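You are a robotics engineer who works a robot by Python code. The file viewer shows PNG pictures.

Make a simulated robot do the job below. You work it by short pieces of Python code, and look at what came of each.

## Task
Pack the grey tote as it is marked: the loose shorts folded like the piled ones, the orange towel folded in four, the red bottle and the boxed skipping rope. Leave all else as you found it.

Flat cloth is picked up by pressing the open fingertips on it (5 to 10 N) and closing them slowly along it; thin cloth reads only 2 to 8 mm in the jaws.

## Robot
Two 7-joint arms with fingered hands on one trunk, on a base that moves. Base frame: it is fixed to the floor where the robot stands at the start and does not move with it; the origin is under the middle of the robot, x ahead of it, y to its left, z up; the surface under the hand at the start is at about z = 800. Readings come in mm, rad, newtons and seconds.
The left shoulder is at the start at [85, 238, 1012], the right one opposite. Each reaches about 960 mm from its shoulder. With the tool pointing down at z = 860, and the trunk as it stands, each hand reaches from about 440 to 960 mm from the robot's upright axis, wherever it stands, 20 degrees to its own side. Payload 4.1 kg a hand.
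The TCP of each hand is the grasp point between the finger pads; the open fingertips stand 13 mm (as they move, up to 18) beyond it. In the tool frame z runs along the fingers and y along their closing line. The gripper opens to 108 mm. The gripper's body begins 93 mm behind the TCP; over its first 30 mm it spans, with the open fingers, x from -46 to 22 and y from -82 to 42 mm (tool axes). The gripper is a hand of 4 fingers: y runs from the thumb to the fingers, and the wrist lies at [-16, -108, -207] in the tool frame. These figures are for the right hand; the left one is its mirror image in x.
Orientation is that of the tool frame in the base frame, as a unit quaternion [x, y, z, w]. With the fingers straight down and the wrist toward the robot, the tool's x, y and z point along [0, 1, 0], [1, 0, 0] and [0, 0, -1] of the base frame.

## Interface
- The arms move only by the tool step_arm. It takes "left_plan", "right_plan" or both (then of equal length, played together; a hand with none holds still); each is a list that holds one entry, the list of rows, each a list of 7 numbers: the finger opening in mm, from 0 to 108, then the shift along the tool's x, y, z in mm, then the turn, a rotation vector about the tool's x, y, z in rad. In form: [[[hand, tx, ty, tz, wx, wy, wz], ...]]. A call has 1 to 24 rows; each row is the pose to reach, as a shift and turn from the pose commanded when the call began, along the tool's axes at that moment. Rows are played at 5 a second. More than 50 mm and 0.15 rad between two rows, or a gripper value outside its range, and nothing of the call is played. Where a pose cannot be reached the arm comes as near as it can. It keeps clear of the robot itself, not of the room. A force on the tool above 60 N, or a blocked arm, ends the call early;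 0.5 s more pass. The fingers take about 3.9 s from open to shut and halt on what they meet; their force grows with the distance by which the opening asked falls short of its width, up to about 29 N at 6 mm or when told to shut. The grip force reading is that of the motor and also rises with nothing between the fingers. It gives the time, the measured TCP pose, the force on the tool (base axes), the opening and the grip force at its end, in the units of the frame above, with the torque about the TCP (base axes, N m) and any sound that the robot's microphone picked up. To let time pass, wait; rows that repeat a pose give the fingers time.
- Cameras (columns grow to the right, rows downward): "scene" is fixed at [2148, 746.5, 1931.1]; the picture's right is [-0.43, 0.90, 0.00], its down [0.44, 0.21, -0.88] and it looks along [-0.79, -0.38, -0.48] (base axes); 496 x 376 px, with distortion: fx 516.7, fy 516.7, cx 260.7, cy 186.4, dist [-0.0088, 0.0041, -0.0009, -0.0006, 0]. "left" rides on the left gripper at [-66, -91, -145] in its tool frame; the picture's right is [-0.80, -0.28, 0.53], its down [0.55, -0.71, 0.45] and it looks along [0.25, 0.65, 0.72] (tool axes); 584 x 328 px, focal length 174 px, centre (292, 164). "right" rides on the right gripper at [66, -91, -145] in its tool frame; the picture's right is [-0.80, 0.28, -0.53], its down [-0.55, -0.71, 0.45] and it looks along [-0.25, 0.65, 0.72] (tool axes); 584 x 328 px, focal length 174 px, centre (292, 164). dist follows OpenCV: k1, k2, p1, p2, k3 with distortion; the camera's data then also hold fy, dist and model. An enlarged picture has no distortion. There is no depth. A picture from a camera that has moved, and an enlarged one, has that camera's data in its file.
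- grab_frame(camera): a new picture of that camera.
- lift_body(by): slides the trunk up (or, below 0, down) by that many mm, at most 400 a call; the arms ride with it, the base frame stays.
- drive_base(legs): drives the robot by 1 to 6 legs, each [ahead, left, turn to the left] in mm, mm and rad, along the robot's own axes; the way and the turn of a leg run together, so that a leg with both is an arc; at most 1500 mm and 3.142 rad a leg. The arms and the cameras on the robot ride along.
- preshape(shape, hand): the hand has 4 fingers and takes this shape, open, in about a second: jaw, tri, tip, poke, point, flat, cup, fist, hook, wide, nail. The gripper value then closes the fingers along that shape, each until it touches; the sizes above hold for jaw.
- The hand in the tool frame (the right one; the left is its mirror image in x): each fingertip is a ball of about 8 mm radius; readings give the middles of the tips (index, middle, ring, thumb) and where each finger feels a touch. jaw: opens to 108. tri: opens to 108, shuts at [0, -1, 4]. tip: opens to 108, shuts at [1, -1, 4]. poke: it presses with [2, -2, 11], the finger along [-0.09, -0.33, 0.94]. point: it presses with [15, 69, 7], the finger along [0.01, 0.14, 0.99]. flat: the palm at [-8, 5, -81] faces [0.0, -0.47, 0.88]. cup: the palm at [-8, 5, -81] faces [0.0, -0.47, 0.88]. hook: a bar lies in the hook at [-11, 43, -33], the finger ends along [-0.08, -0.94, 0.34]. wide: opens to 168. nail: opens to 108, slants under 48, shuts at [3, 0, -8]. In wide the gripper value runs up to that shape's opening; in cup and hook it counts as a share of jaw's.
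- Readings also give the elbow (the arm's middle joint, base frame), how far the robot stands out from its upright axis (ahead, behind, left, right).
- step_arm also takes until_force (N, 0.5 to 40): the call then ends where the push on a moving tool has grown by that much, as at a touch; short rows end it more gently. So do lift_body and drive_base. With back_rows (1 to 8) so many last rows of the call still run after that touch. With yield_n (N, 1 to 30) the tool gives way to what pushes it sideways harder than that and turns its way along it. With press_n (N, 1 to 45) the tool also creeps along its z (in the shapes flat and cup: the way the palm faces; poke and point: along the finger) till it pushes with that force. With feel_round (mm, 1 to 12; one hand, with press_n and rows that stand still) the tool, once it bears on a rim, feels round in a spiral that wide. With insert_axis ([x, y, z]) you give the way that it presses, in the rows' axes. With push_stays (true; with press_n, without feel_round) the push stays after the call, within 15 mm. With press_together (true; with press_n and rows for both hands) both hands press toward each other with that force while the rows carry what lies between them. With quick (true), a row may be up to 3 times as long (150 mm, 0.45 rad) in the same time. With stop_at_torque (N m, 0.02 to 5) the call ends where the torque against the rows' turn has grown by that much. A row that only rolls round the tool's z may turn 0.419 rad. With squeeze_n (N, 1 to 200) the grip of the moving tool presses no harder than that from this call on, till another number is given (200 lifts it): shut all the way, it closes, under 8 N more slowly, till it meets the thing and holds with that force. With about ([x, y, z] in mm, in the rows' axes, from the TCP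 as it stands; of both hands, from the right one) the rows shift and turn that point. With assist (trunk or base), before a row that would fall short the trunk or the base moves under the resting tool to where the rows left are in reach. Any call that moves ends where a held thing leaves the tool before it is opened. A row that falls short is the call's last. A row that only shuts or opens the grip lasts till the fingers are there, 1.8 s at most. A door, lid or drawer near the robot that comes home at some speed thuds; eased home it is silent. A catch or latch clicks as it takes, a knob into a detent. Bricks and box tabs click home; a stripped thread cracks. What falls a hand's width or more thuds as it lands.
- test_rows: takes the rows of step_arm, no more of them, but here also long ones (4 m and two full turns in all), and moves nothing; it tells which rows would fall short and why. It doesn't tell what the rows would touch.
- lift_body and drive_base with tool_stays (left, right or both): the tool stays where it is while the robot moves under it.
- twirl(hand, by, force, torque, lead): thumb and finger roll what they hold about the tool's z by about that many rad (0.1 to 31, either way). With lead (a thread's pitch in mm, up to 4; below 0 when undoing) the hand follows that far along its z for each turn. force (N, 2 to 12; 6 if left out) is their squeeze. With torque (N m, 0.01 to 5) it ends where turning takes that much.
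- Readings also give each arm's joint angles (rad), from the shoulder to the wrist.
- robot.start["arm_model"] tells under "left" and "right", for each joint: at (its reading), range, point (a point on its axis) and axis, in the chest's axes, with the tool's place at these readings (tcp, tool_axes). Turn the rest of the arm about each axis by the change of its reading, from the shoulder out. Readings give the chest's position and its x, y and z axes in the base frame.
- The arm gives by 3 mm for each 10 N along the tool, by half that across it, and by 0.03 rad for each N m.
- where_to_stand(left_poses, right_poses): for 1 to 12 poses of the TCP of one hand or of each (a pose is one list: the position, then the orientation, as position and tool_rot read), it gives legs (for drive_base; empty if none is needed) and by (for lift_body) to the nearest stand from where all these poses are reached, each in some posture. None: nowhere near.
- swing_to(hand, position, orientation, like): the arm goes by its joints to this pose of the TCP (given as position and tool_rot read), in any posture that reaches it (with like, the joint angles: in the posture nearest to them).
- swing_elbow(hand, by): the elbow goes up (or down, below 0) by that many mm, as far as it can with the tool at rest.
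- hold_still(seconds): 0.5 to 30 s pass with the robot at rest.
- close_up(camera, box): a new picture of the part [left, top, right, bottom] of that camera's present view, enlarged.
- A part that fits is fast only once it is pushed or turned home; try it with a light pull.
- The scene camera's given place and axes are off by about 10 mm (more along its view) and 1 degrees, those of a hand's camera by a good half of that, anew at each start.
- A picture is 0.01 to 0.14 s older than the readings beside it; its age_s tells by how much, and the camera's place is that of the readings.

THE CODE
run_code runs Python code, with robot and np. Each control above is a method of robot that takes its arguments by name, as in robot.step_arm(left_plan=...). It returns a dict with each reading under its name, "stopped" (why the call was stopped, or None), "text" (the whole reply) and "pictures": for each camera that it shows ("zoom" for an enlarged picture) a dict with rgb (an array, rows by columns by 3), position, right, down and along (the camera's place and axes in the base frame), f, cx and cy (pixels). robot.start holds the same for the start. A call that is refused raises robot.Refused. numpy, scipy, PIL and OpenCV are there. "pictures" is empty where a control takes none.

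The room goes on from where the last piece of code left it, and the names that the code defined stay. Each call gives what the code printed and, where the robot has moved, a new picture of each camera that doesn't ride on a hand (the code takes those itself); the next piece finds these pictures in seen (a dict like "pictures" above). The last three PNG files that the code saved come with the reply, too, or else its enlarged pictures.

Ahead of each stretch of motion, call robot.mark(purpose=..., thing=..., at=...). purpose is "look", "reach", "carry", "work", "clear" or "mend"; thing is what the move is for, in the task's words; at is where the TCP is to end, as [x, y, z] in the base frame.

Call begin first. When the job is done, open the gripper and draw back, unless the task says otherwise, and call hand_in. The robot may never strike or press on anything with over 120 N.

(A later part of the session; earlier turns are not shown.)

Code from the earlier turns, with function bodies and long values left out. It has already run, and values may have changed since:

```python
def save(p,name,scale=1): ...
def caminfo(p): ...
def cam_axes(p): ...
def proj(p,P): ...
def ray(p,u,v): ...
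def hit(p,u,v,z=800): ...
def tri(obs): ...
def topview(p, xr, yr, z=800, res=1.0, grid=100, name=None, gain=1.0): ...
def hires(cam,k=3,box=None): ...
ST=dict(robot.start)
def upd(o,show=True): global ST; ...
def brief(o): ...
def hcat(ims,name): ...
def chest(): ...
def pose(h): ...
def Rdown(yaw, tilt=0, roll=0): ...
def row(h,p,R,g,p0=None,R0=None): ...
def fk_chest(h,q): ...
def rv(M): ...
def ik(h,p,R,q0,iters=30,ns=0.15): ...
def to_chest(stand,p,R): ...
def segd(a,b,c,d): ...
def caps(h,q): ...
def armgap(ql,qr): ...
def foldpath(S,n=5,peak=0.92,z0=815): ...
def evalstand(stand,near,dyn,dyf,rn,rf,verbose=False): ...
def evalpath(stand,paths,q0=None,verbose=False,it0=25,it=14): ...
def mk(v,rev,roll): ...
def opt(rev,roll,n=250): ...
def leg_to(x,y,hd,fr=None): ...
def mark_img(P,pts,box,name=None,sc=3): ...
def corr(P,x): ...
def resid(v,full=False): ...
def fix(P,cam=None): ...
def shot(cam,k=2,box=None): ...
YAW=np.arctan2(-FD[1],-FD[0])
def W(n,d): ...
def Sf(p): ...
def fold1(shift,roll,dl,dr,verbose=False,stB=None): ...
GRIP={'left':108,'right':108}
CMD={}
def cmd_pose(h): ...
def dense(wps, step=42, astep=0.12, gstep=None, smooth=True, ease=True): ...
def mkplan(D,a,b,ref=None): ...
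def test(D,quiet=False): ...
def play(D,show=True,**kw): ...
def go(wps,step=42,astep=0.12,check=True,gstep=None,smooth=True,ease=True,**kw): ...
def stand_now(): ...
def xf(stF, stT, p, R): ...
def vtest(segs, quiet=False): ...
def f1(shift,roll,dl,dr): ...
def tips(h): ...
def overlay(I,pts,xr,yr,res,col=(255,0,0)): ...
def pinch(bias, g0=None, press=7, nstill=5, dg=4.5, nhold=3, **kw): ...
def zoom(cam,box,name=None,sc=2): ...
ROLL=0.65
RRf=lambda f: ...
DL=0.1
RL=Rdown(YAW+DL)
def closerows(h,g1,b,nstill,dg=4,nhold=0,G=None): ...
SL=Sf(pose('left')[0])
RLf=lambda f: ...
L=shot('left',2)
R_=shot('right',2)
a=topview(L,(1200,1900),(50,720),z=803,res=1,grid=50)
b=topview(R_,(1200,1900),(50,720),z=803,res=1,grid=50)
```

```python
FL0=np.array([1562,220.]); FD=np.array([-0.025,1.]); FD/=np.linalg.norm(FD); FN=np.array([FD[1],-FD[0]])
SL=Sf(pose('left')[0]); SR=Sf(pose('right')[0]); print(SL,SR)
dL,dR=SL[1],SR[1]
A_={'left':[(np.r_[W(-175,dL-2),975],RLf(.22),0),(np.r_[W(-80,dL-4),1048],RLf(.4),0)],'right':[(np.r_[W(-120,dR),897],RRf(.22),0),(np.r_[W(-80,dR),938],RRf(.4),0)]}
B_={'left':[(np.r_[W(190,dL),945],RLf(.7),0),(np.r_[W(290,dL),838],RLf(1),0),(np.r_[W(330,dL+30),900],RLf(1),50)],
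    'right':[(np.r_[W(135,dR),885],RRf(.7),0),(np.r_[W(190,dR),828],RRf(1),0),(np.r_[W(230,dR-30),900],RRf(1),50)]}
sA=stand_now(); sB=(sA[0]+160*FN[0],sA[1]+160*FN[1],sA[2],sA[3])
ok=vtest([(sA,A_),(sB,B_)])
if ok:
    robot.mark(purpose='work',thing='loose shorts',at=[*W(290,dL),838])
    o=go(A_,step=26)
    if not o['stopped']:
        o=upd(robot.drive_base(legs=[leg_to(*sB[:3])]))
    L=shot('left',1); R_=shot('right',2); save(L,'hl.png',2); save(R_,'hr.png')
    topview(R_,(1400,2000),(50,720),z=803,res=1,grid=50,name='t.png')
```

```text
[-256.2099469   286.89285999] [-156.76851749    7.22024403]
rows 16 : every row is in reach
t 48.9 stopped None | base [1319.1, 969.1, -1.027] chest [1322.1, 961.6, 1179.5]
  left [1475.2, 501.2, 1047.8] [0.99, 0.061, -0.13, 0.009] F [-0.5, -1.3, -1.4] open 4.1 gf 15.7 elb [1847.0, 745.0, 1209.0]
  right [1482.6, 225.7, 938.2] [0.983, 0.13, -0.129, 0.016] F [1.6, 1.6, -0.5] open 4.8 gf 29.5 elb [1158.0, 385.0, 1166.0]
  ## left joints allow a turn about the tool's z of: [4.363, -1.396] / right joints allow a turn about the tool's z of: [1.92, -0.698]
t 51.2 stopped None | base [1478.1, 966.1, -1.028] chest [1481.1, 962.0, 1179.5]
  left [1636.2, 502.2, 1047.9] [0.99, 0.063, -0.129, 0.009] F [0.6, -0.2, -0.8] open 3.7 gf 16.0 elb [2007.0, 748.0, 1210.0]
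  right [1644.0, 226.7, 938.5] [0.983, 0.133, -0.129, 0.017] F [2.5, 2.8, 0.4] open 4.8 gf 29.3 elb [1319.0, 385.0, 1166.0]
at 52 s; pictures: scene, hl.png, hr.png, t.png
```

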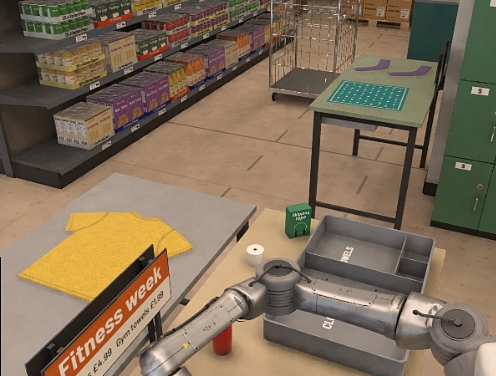

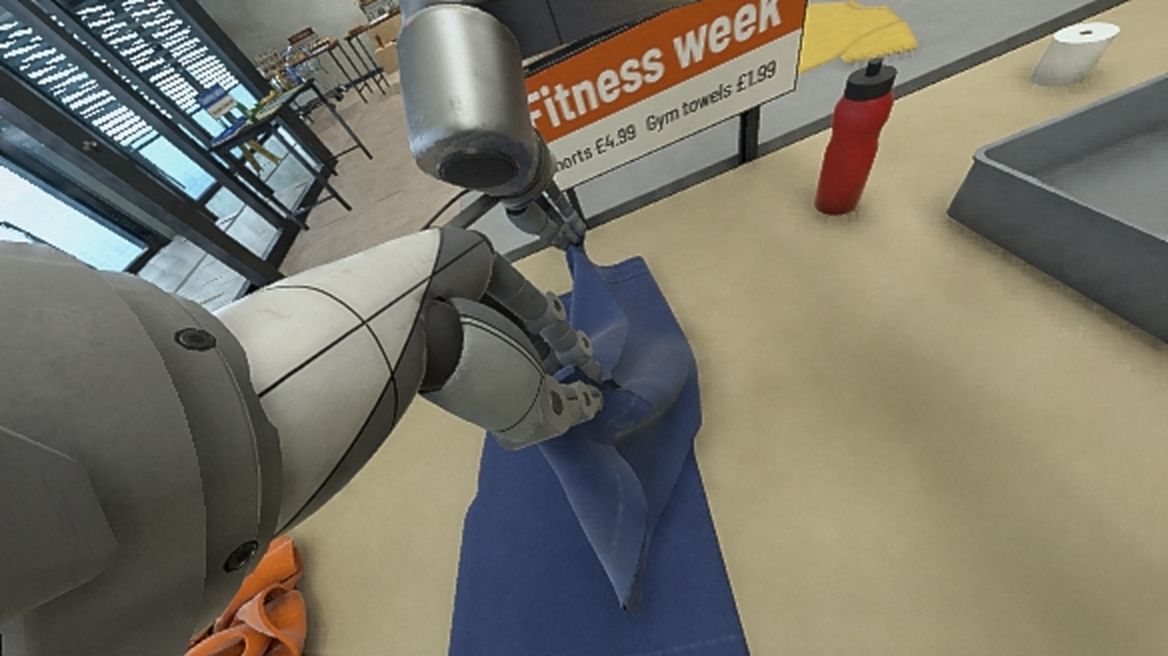

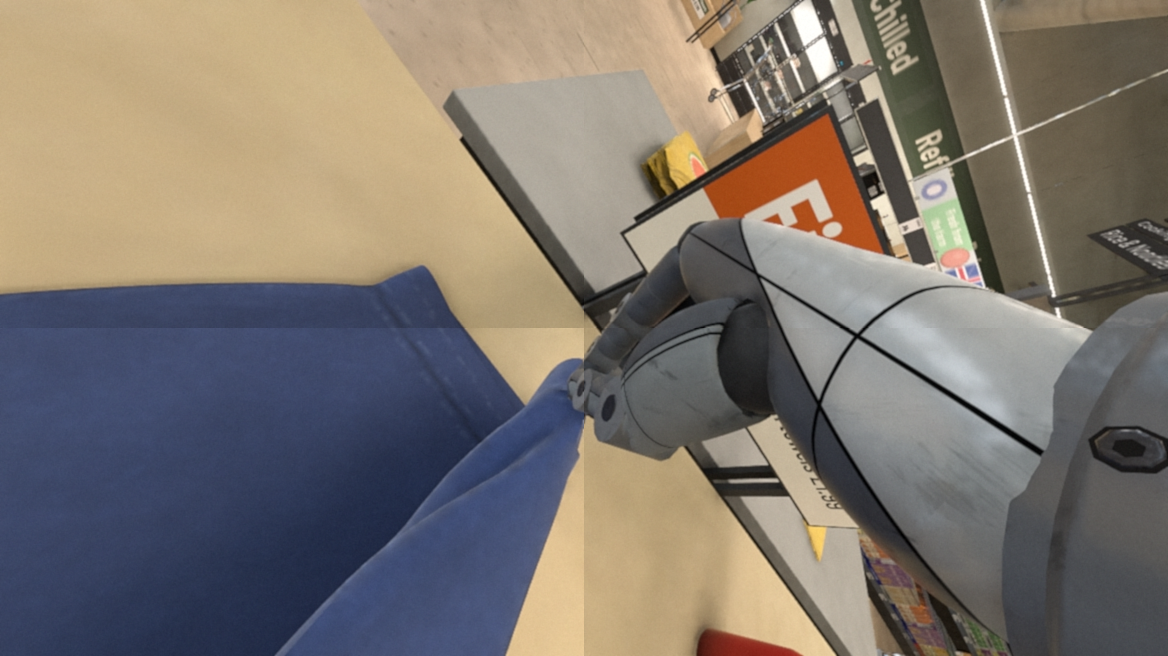

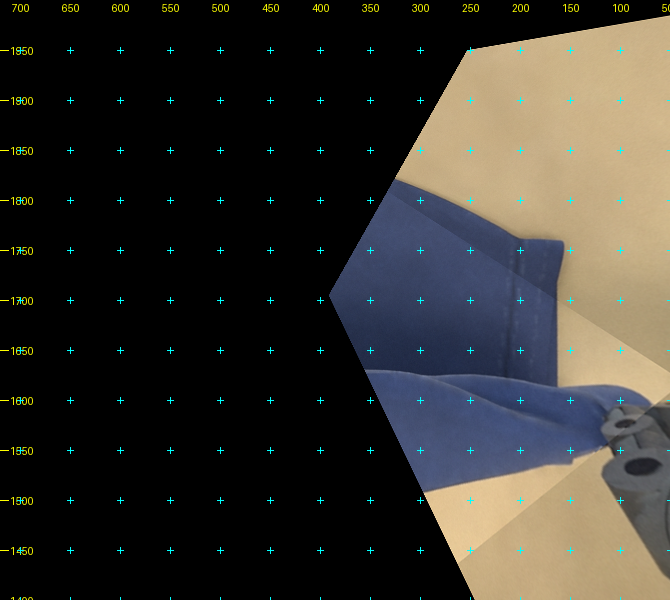

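```python
L=shot('left',3); save(L,'hl.png')
topview(L,(1400,2000),(50,720),z=803,res=0.8,grid=50,name='t.png',gain=1.3)
```

```text
at 52 s; pictures: hl.png, t.png
```

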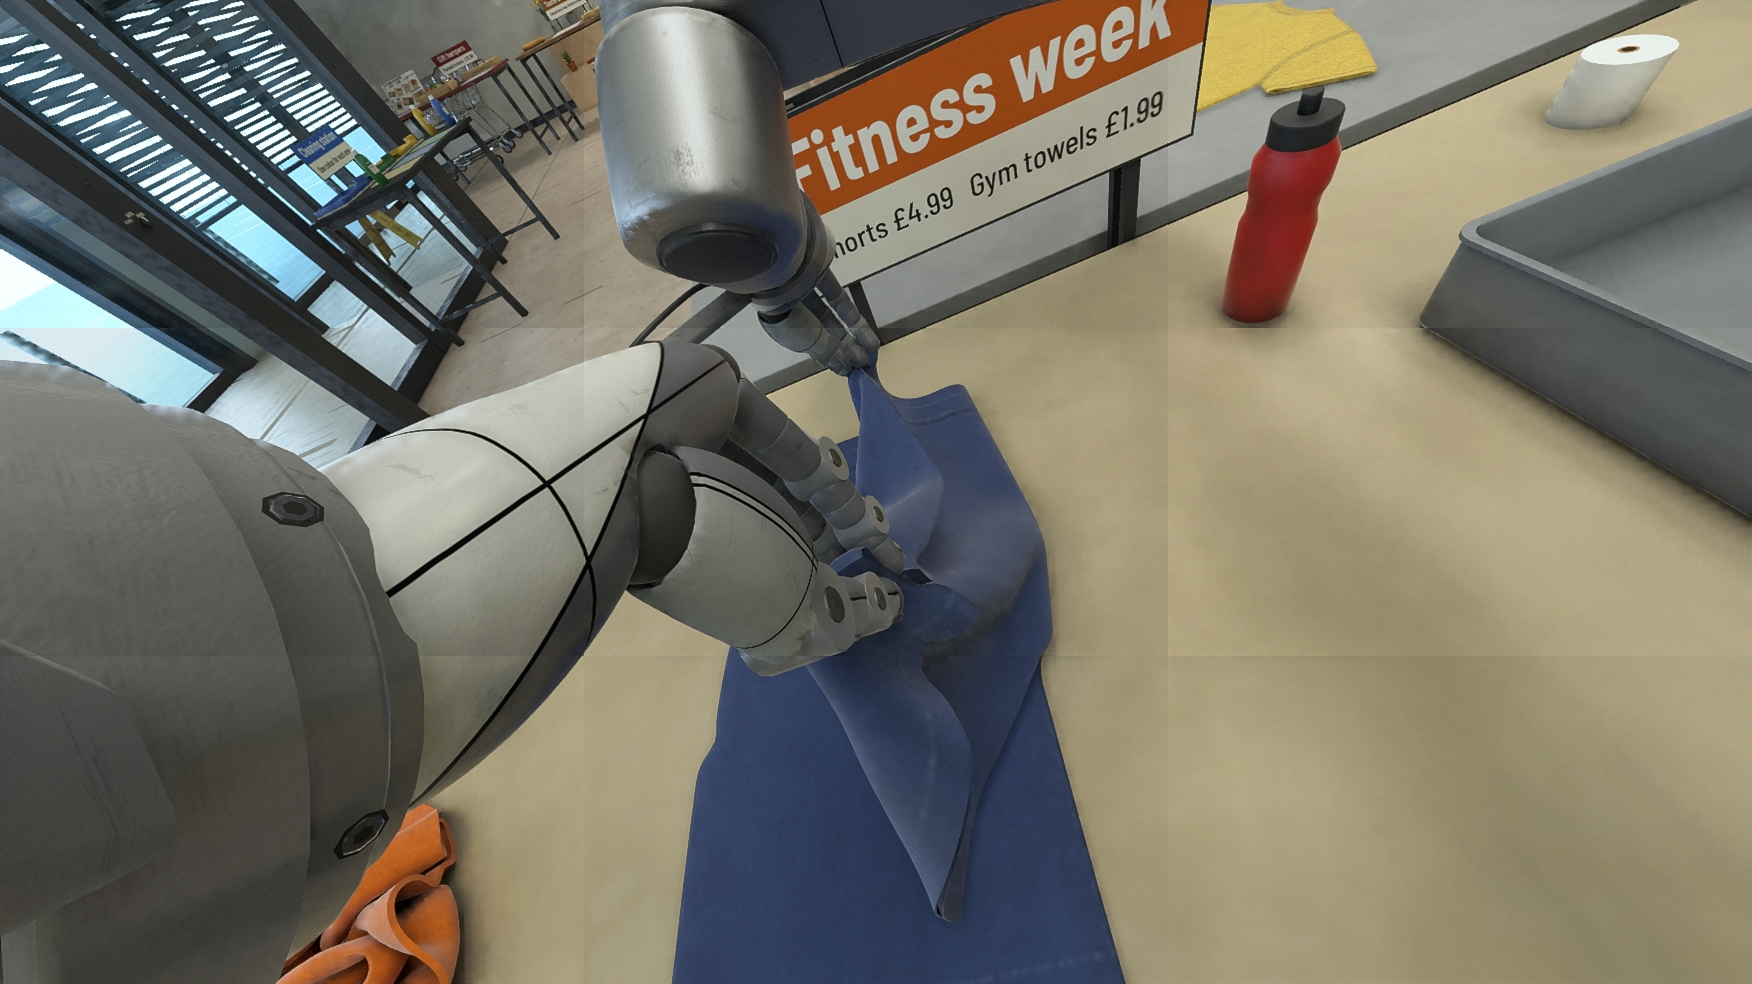

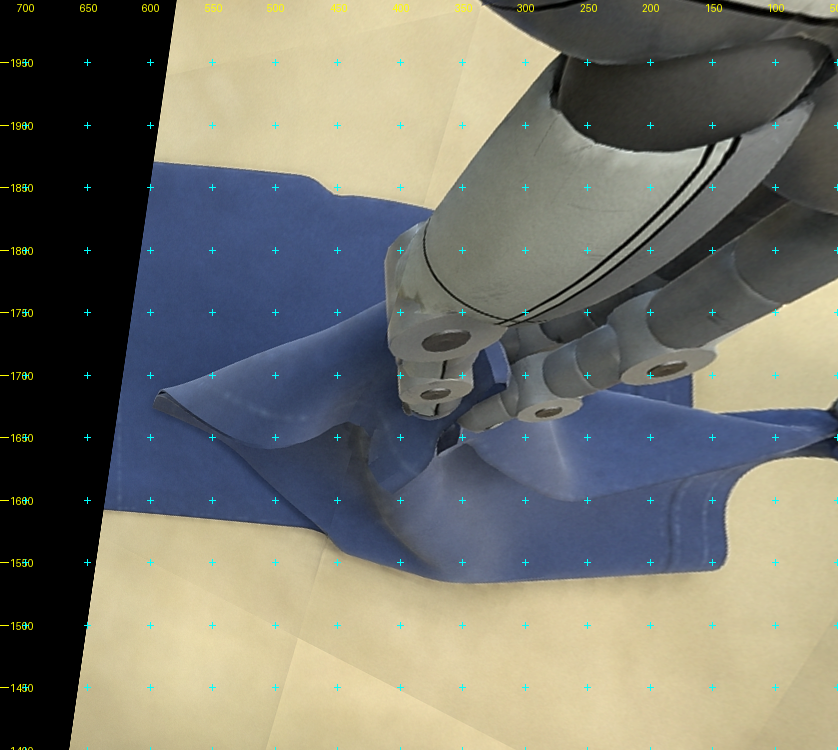

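```python
RLr=lambda r:Rdown(YAW+0.03,0,-r); RRr=lambda r:Rdown(YAW+0.2,0,-r)
A_={'left':[([1578,508,1035],RLr(0.75),0)],'right':[([1628,235,935],RRr(0.3),0)]}
B_={'left':[([1710,507,940],RLr(1.0),0),([1845,505,845],RLr(1.2),0)],'right':[([1695,238,885],RRr(0.5),0),([1750,240,828],RRr(0.65),0)]}
sA=stand_now()
if vtest([(sA,A_),(sA,B_)]):
    o=go(A_,step=20,astep=0.09)
    L=shot('left',2); R_=shot('right',1); save(L,'hl.png'); save(R_,'hr.png',2)
    topview(L,(1400,2000),(50,720),z=803,res=0.8,grid=50,name='t.png',gain=1.3)
```

```text
rows 15 : every row is in reach
t 54.0 stopped None | base [1478.0, 966.1, -1.028] chest [1481.4, 962.1, 1179.5]
  left [1578.5, 507.7, 1034.9] [0.929, 0.047, -0.368, 0.017] F [1.3, -0.4, 1.1] open 3.3 gf 16.4 elb [2013.0, 780.0, 1084.0]
  right [1628.3, 235.2, 935.0] [0.98, 0.133, -0.147, 0.016] F [2.8, 1.6, -1.0] open 4.8 gf 28.5 elb [1310.0, 385.0, 1168.0]
  ## left joints allow a turn about the tool's z of: [6.283, -1.396] / right joints allow a turn about the tool's z of: [1.92, -0.698]
at 54 s; pictures: scene, hl.png, hr.png, t.png
```

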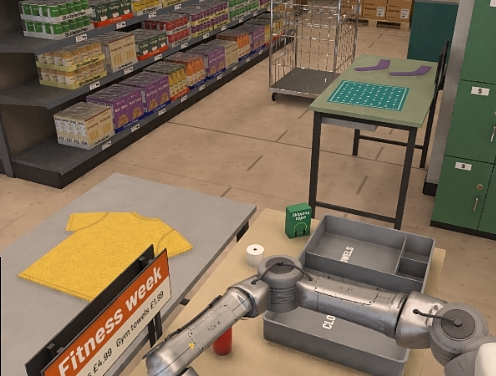

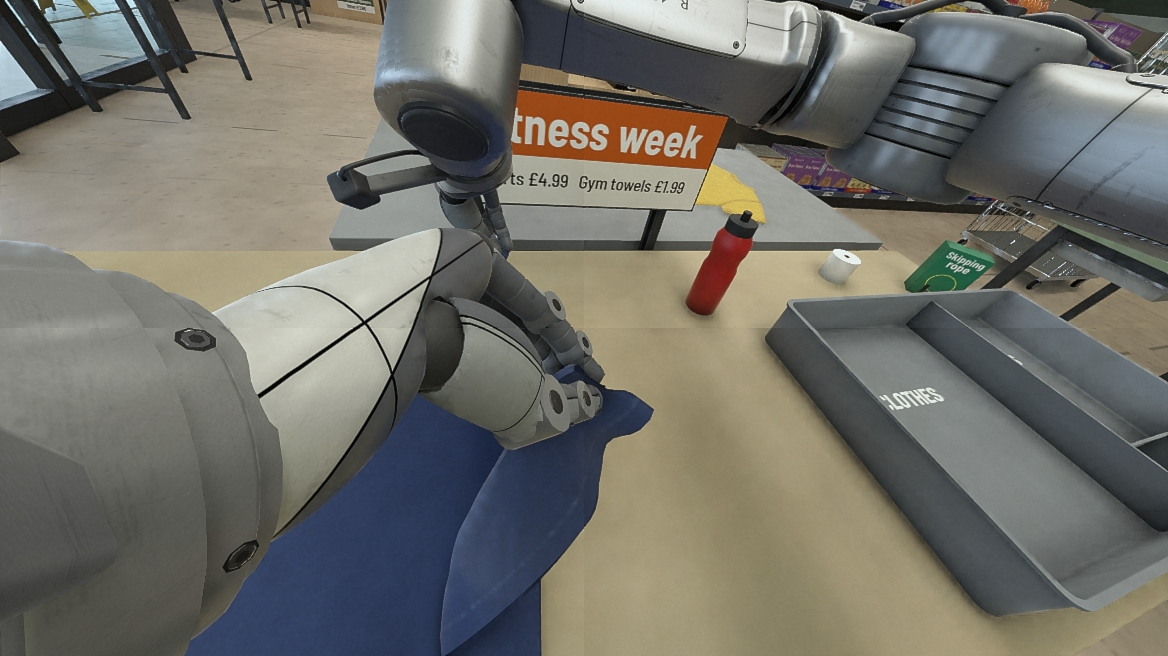

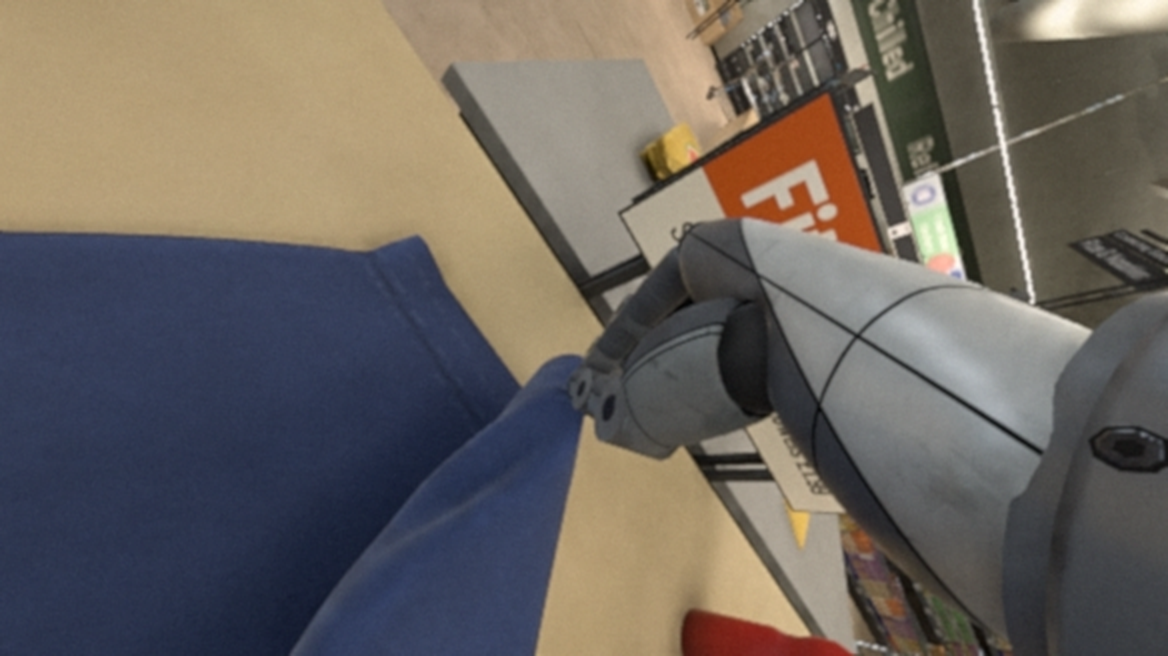

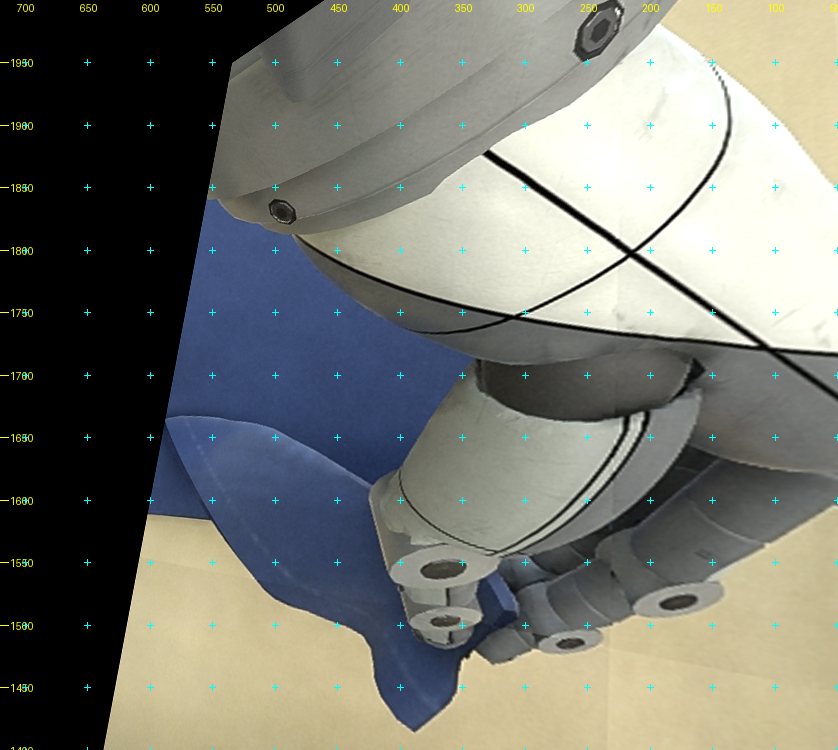

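```python
A_={'left':[([1508,517,1032],RLr(0.75),0)],'right':[([1592,242,938],RRr(0.3),0)]}
o=go(A_,step=22,astep=0.09)
L2=shot('left',2); save(L2,'hl.png')
topview(L2,(1400,2000),(50,720),z=803,res=0.8,grid=50,name='t.png',gain=1.3)
```

```text
t 55.8 stopped None | base [1478.0, 966.1, -1.028] chest [1481.0, 962.1, 1179.4]
  left [1508.4, 516.7, 1032.1] [0.929, 0.048, -0.368, 0.017] F [1.0, -1.0, -0.6] open 3.3 gf 16.2 elb [1961.0, 733.0, 1069.0]
  right [1592.3, 242.3, 938.0] [0.98, 0.133, -0.147, 0.016] F [2.7, 1.4, -1.1] open 4.8 gf 29.0 elb [1274.0, 388.0, 1174.0]
  ## left joints allow a turn about the tool's z of: [3.491, -1.396] / right joints allow a turn about the tool's z of: [2.443, -0.698]
at 57 s; pictures: scene, hl.png, t.png
```

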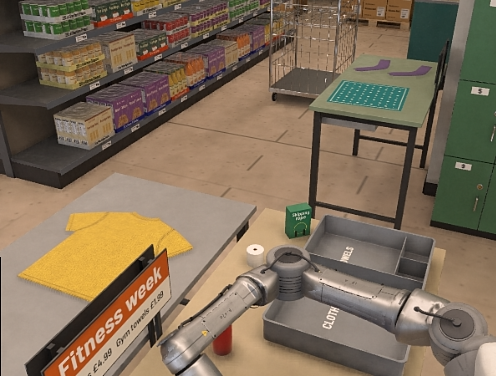

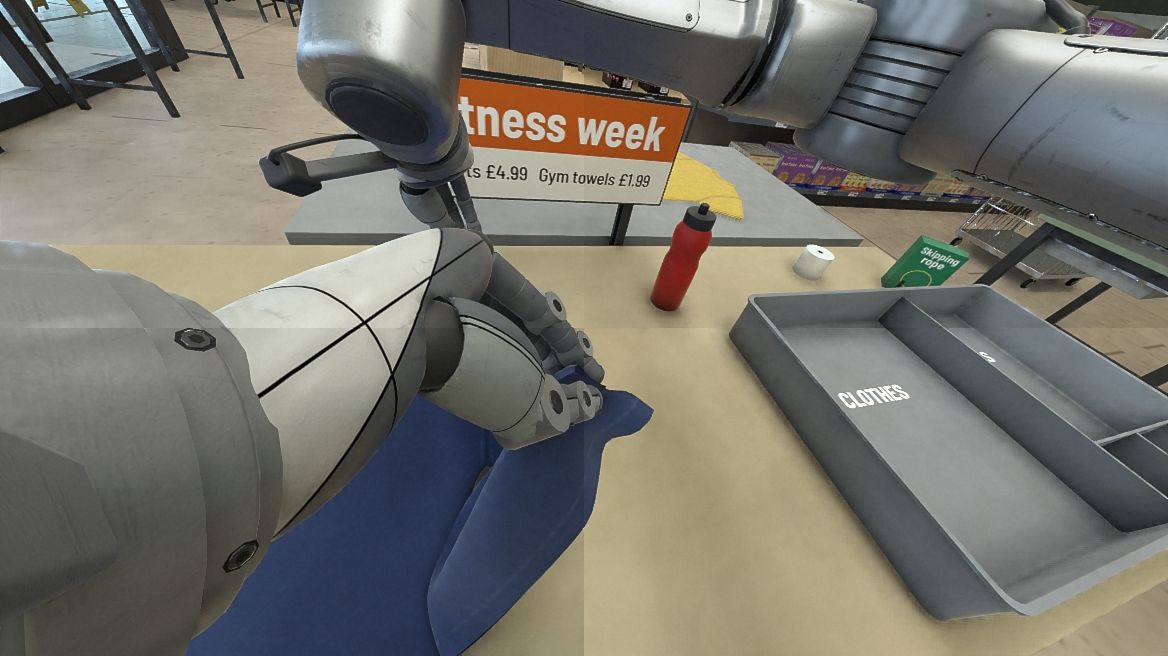

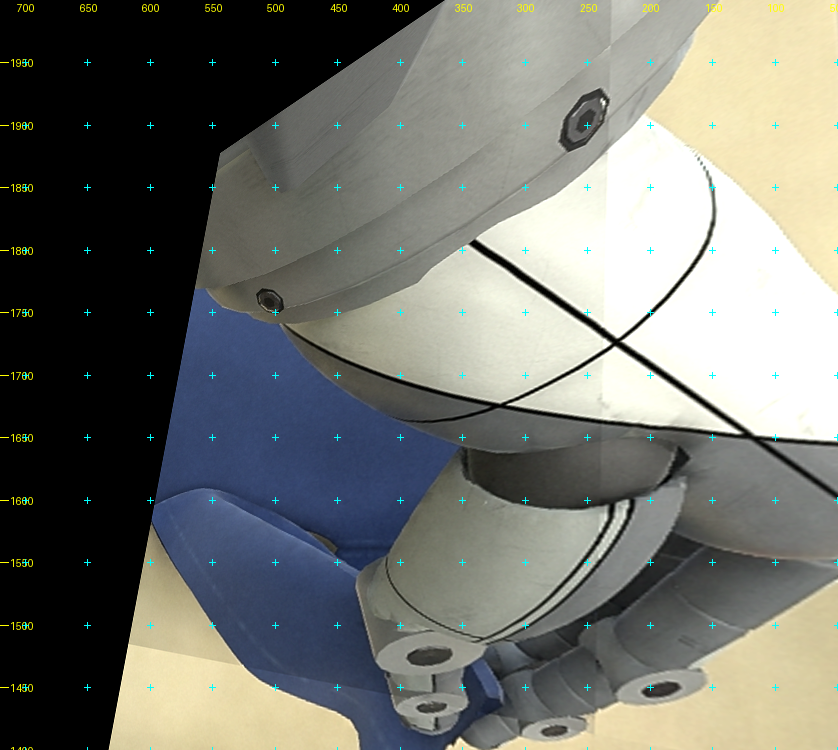

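```python
B_={'left':[([1540,515,990],RLr(0.8),0),([1650,512,955],RLr(0.95),0),([1765,510,895],RLr(1.1),0),([1840,508,850],RLr(1.2),0)],
    'right':[([1612,242,920],RRr(0.33),0),([1665,242,895],RRr(0.45),0),([1718,241,858],RRr(0.58),0),([1750,240,830],RRr(0.65),0)]}
o=go(B_,step=24,astep=0.09)
L=shot('left',2); R_=shot('right',2); save(L,'hl.png'); save(R_,'hr.png')
a=topview(L,(1450,2000),(50,720),z=808,res=1,grid=50,gain=1.3); b=topview(R_,(1450,2000),(50,720),z=808,res=1,grid=50)
hcat([a,b],'t.png')
```

```text
t 61.4 stopped None | base [1478.0, 966.1, -1.028] chest [1483.3, 962.9, 1179.4]
  left [1840.1, 508.7, 849.6] [0.825, 0.039, -0.563, 0.028] F [0.9, 1.2, 2.0] open 3.0 gf 16.1 elb [2087.0, 890.0, 1138.0]
  right [1750.6, 240.1, 829.2] [0.94, 0.124, -0.316, 0.043] F [1.5, 1.1, -1.6] open 4.8 gf 29.1 elb [1523.0, 444.9, 1128.0]
  ## left joints allow a turn about the tool's z of: [1.745, -1.047] / right joints allow a turn about the tool's z of: [0.524, -0.698]
at 62 s; pictures: scene, hl.png, hr.png, t.png
```

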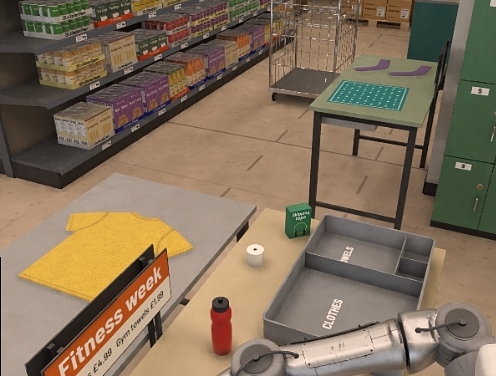

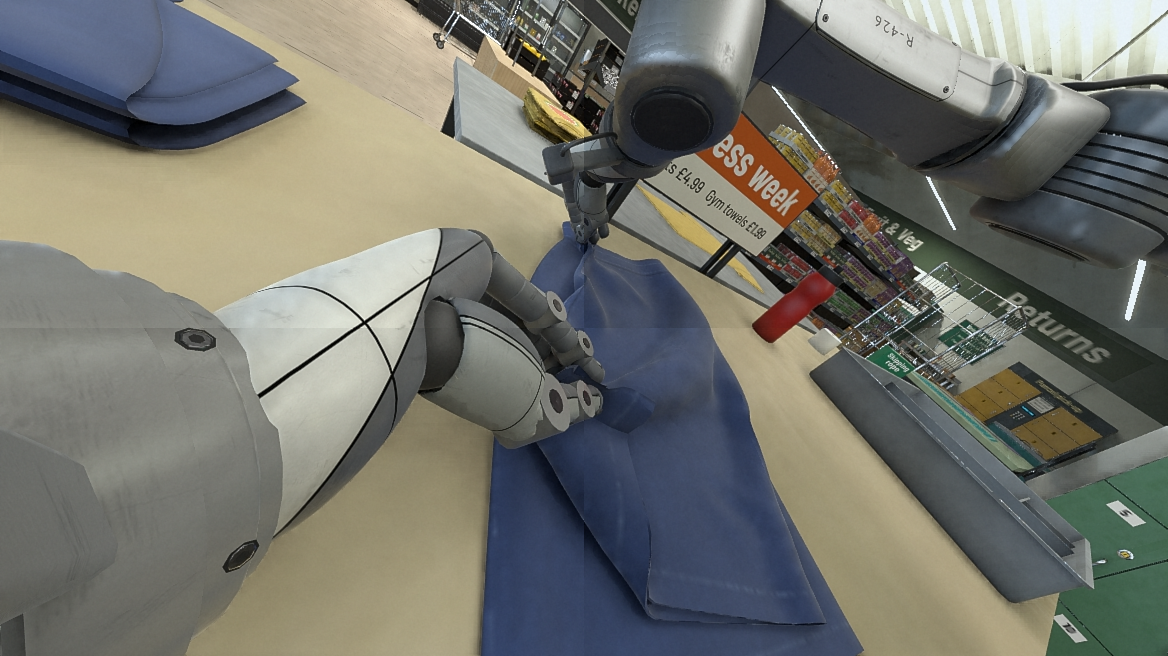

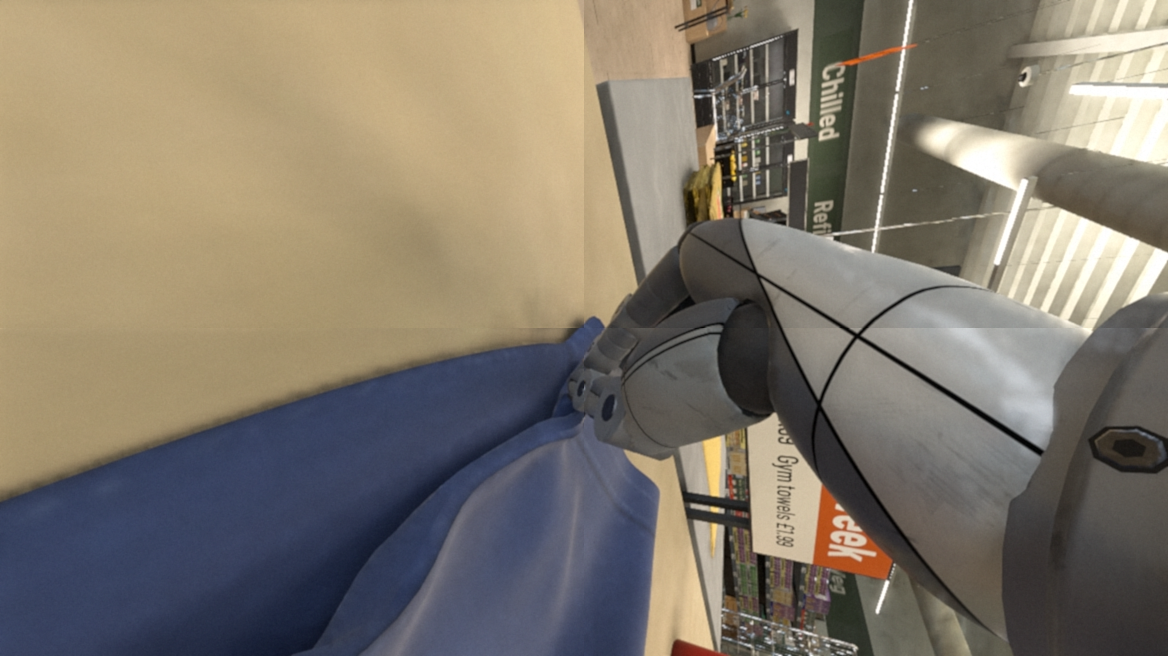

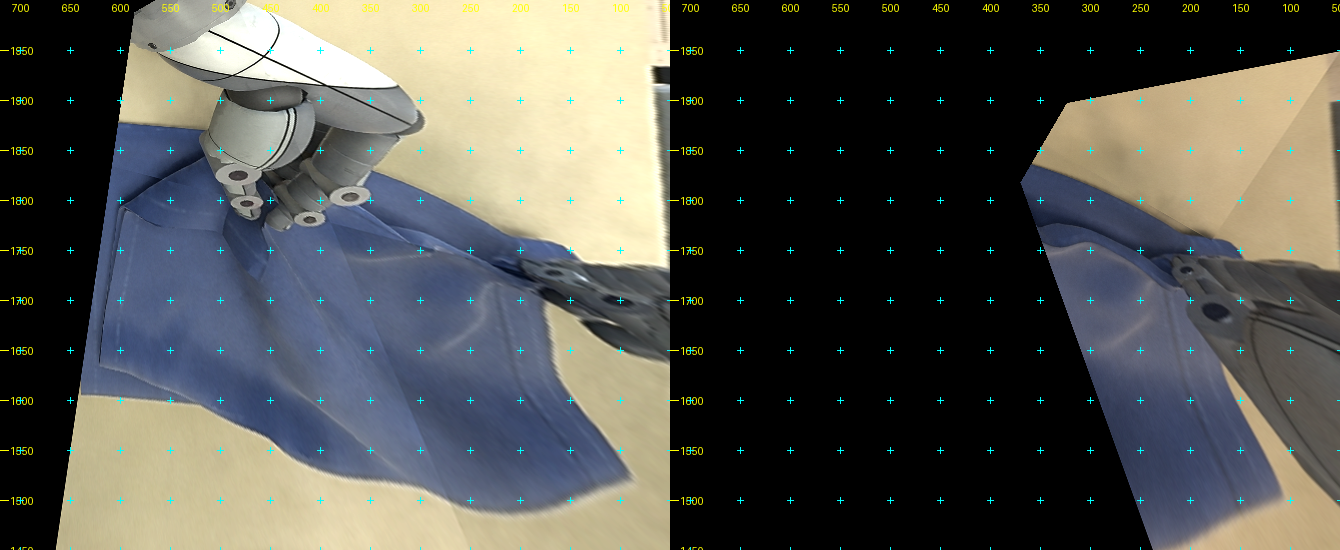

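```python
robot.mark(purpose='clear',thing='loose shorts',at=[1760,225,930])
o=go({'right':[([1752,236,828],RRr(0.65),14),([1757,224,832],RRr(0.65),36),([1775,222,865],RRr(0.55),50),([1750,225,940],RRr(0.25),70)]},step=30,gstep=5.5,ease=False)
robot.mark(purpose='work',thing='loose shorts',at=[1862,555,842])
o=go({'left':[([1860,552,843],RLr(1.3),0)]},step=15)
L=shot('left',2); R_=shot('right',2); save(L,'hl.png'); save(R_,'hr.png')
```

```text
t 64.8 stopped None | base [1478.0, 966.1, -1.028] chest [1483.6, 962.5, 1182.2]
  left [1840.8, 508.3, 848.7] [0.825, 0.039, -0.564, 0.028] F [0.2, 1.6, 2.9] open 3.0 gf 16.1 elb [2086.0, 889.0, 1139.0]
  right [1750.8, 224.7, 939.5] [0.984, 0.13, -0.124, 0.015] F [1.7, 1.4, 0.1] open 64.4 gf 0.1 elb [1426.0, 397.0, 1184.0]
  ## right joints allow a turn about the tool's z of: [1.222, -0.698]
t 66.2 stopped None | base [1477.9, 966.1, -1.028] chest [1483.0, 962.6, 1182.2]
  left [1859.9, 552.0, 842.1] [0.793, 0.037, -0.607, 0.028] F [-0.1, 0.2, 2.2] open 3.0 gf 15.7 elb [2093.0, 915.0, 1131.0]
  right [1750.3, 224.7, 939.6] [0.983, 0.13, -0.125, 0.015] F [1.8, 1.3, 0.0] open 71.8 gf 0.0 elb [1427.0, 397.0, 1184.0]
  ## left joints allow a turn about the tool's z of: [1.571, -1.047]
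at 66 s; pictures: scene, hl.png, hr.png
```

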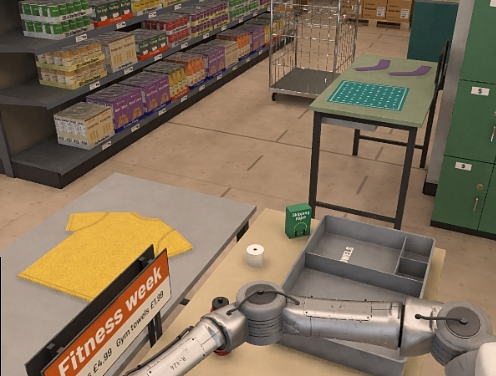

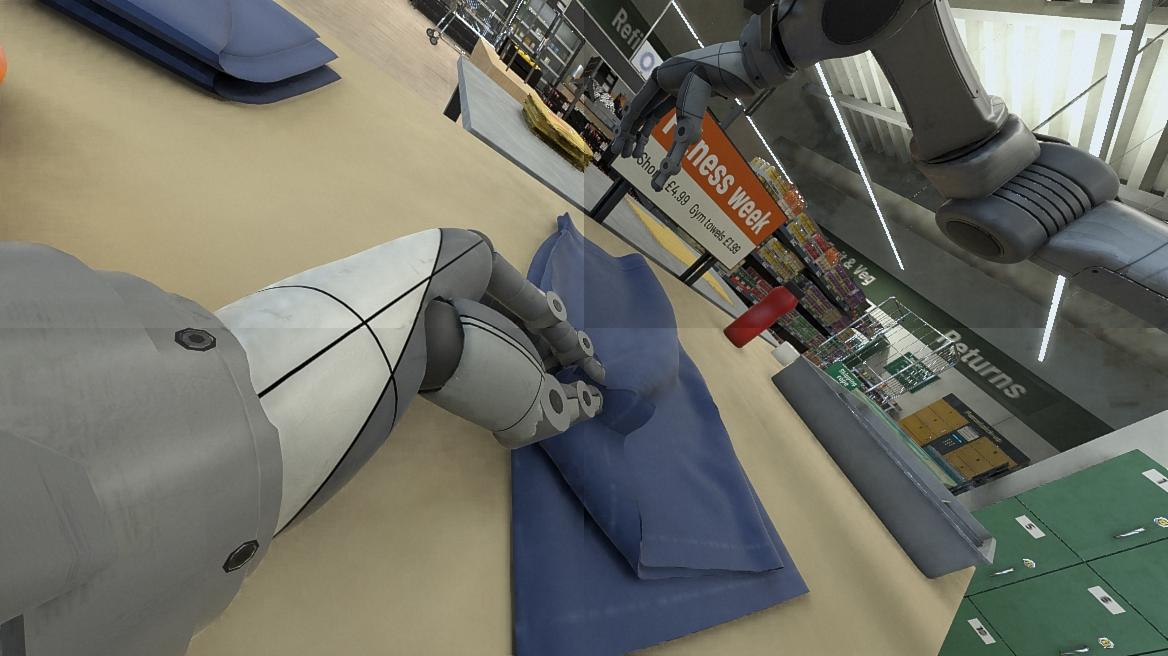

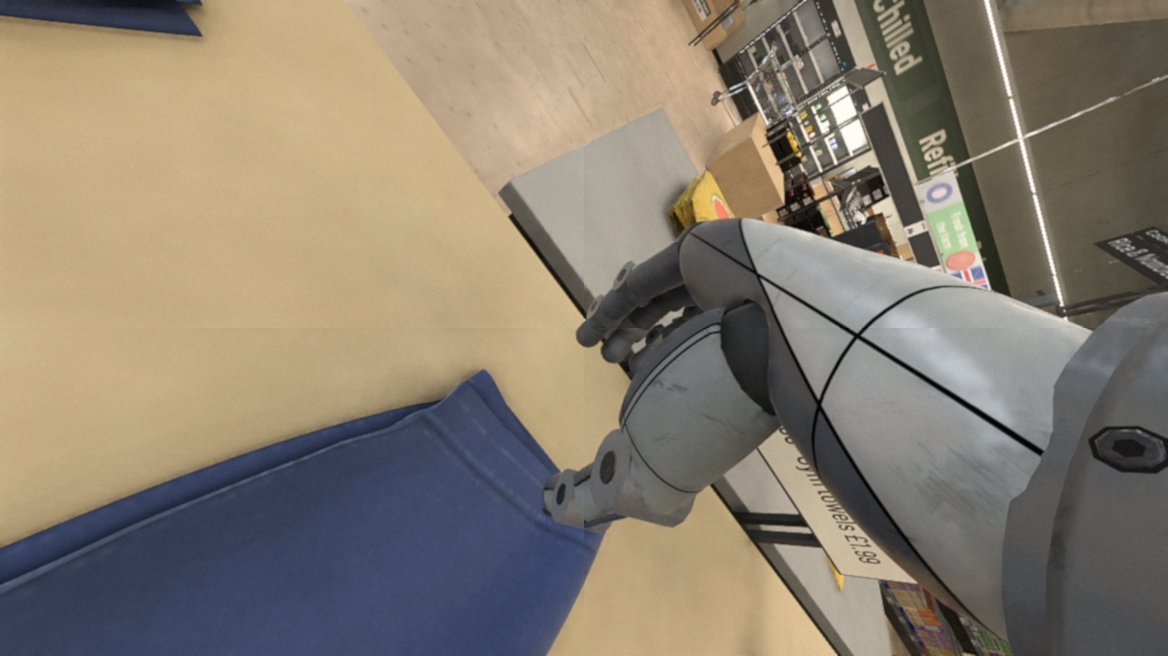

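```python
robot.mark(purpose='clear',thing='loose shorts',at=[1880,600,960])
o=go({'left':[([1866,558,843],RLr(1.3),14),([1885,575,848],RLr(1.3),36),([1925,600,885],RLr(1.1),52),([1900,600,975],RLr(0.45),70)]},step=30,gstep=5.5,ease=False)
L=shot('left',2); R_=shot('right',2); save(L,'hl.png')
a=topview(L,(1450,2000),(50,720),z=808,res=1,grid=50,gain=1.3); b=topview(R_,(1450,2000),(50,720),z=808,res=1,grid=50)
hcat([a,b],'t.png')
```

```text
t 69.9 stopped None | base [1477.9, 966.1, -1.028] chest [1483.4, 963.1, 1182.2]
  left [1900.7, 600.7, 974.2] [0.973, 0.046, -0.225, 0.011] F [0.5, -0.5, -0.6] open 69.6 gf 0.0 elb [2085.0, 994.0, 1340.0]
  right [1750.8, 224.8, 939.6] [0.983, 0.13, -0.125, 0.015] F [1.7, 1.5, 0.5] open 71.8 gf 0.0 elb [1427.0, 397.0, 1184.0]
  ## left joints allow a turn about the tool's z of: [6.109, -2.967]
at 70 s; pictures: scene, hl.png, t.png
```

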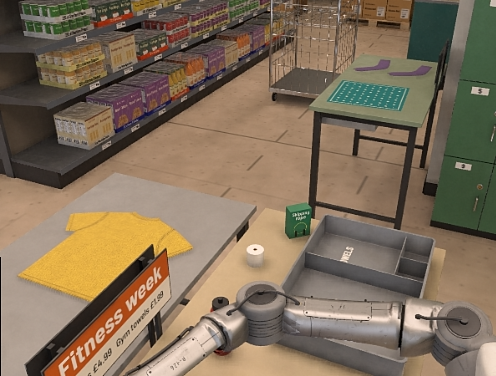

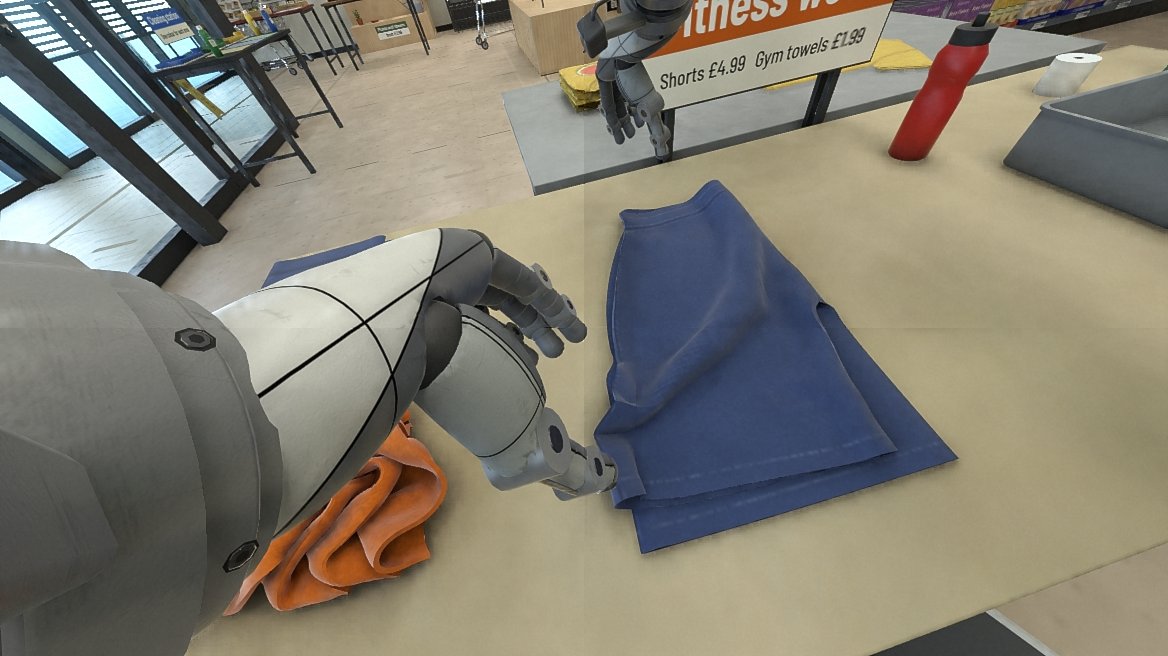

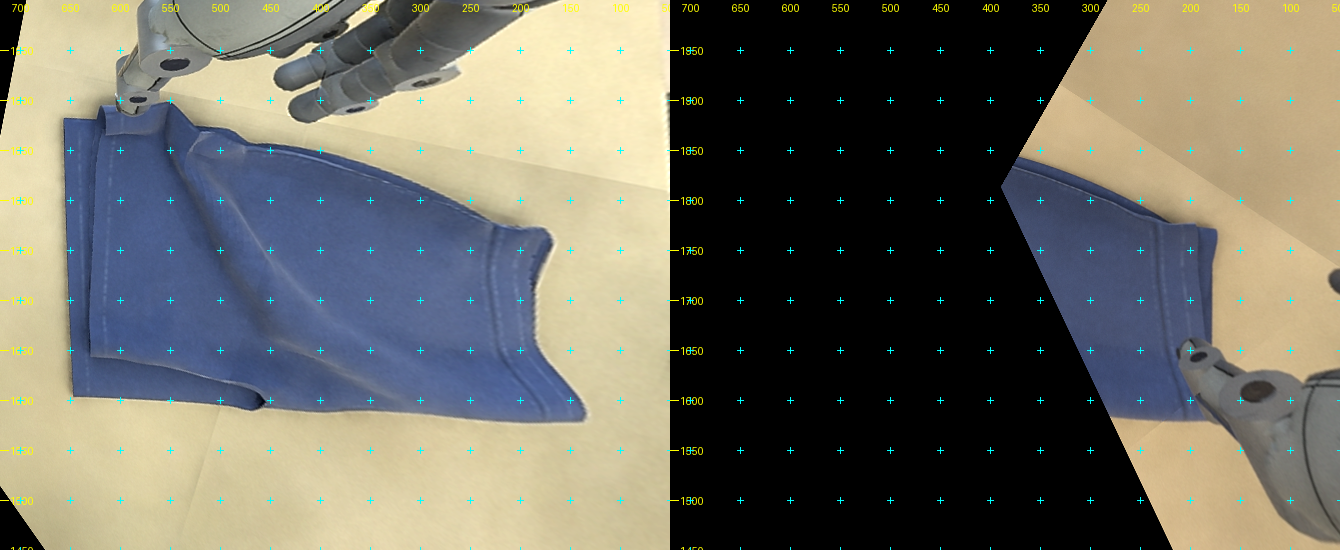

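```python
Y0=-np.pi/2
RL2=Rdown(Y0-0.15,0,-0.06); RR2=Rdown(Y0+0.15,0,0.06)
sC=(1740,1015,-1.55,1182)
seg={'left':[([1850,450,900],RL2,100),([1830,437,818],RL2,100),([1830,437,945],RL2,0)],'right':[([1640,400,900],RR2,100),([1648,437,818],RR2,100),([1648,437,945],RR2,0)]}
print(np.round(evalpath(sC,{h:[a[:2] for a in seg[h]] for h in seg},verbose=True),2))
if vtest([(sC,seg)]):
    robot.mark(purpose='reach',thing='loose shorts',at=[1830,437,818])
    o=upd(robot.drive_base(legs=[leg_to(*sC[:3])]),False)
    o=go({'left':[([1835,440,900],RL2,100)],'right':[([1645,430,900],RR2,100)]},step=40,gstep=6)
    L=shot('left',2); R_=shot('right',2); save(L,'hl.png'); save(R_,'hr.png')
    xr,yr=(1520,1950),(130,700)
    a=overlay(topview(L,xr,yr,z=808,res=0.8,grid=50,gain=1.3),list(tips('left'))+list(tips('right')),xr,yr,0.8); b=overlay(topview(R_,xr,yr,z=808,res=0.8,grid=50),list(tips('left'))+list(tips('right')),xr,yr,0.8)
    hcat([a,b],'t.png')
```

```text
0 [ 1.43  1.   -1.78  2.28  0.55 -1.09  1.81] [ 1.32  0.96 -1.34  1.86 -2.21  1.09 -1.9 ] 129 0.0
1 [ 1.21  0.86 -1.71  2.11  0.41 -1.1   1.77] [ 1.26  0.9  -1.48  1.92 -2.42  1.06 -1.69] 96 0.0
2 [ 1.41  0.97 -1.58  2.27  0.71 -1.2   1.68] [ 1.48  1.01 -1.42  2.   -2.14  1.13 -1.77] 96 0.0
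[ 0.24 95.81  0.  ]
rows 14 : every row is in reach
t 73.7 stopped None | base [1735.1, 1014.6, -1.541] chest [1739.1, 1011.9, 1182.9]
  left [1836.1, 439.3, 899.7] [0.997, -0.076, -0.032, -0.004] F [-0.1, 0.1, -0.9] open 100.6 gf 0.0 elb [2152.0, 608.0, 1306.0]
  right [1646.1, 430.4, 900.0] [0.997, 0.073, 0.029, -0.002] F [-0.2, -0.2, 0.8] open 102.5 gf 0.0 elb [1279.0, 614.0, 1146.0]
  ## left joints allow a turn about the tool's z of: [6.283, -1.396] / right joints allow a turn about the tool's z of: [5.411, -0.698]
at 74 s; pictures: scene, hl.png, hr.png, t.png
```

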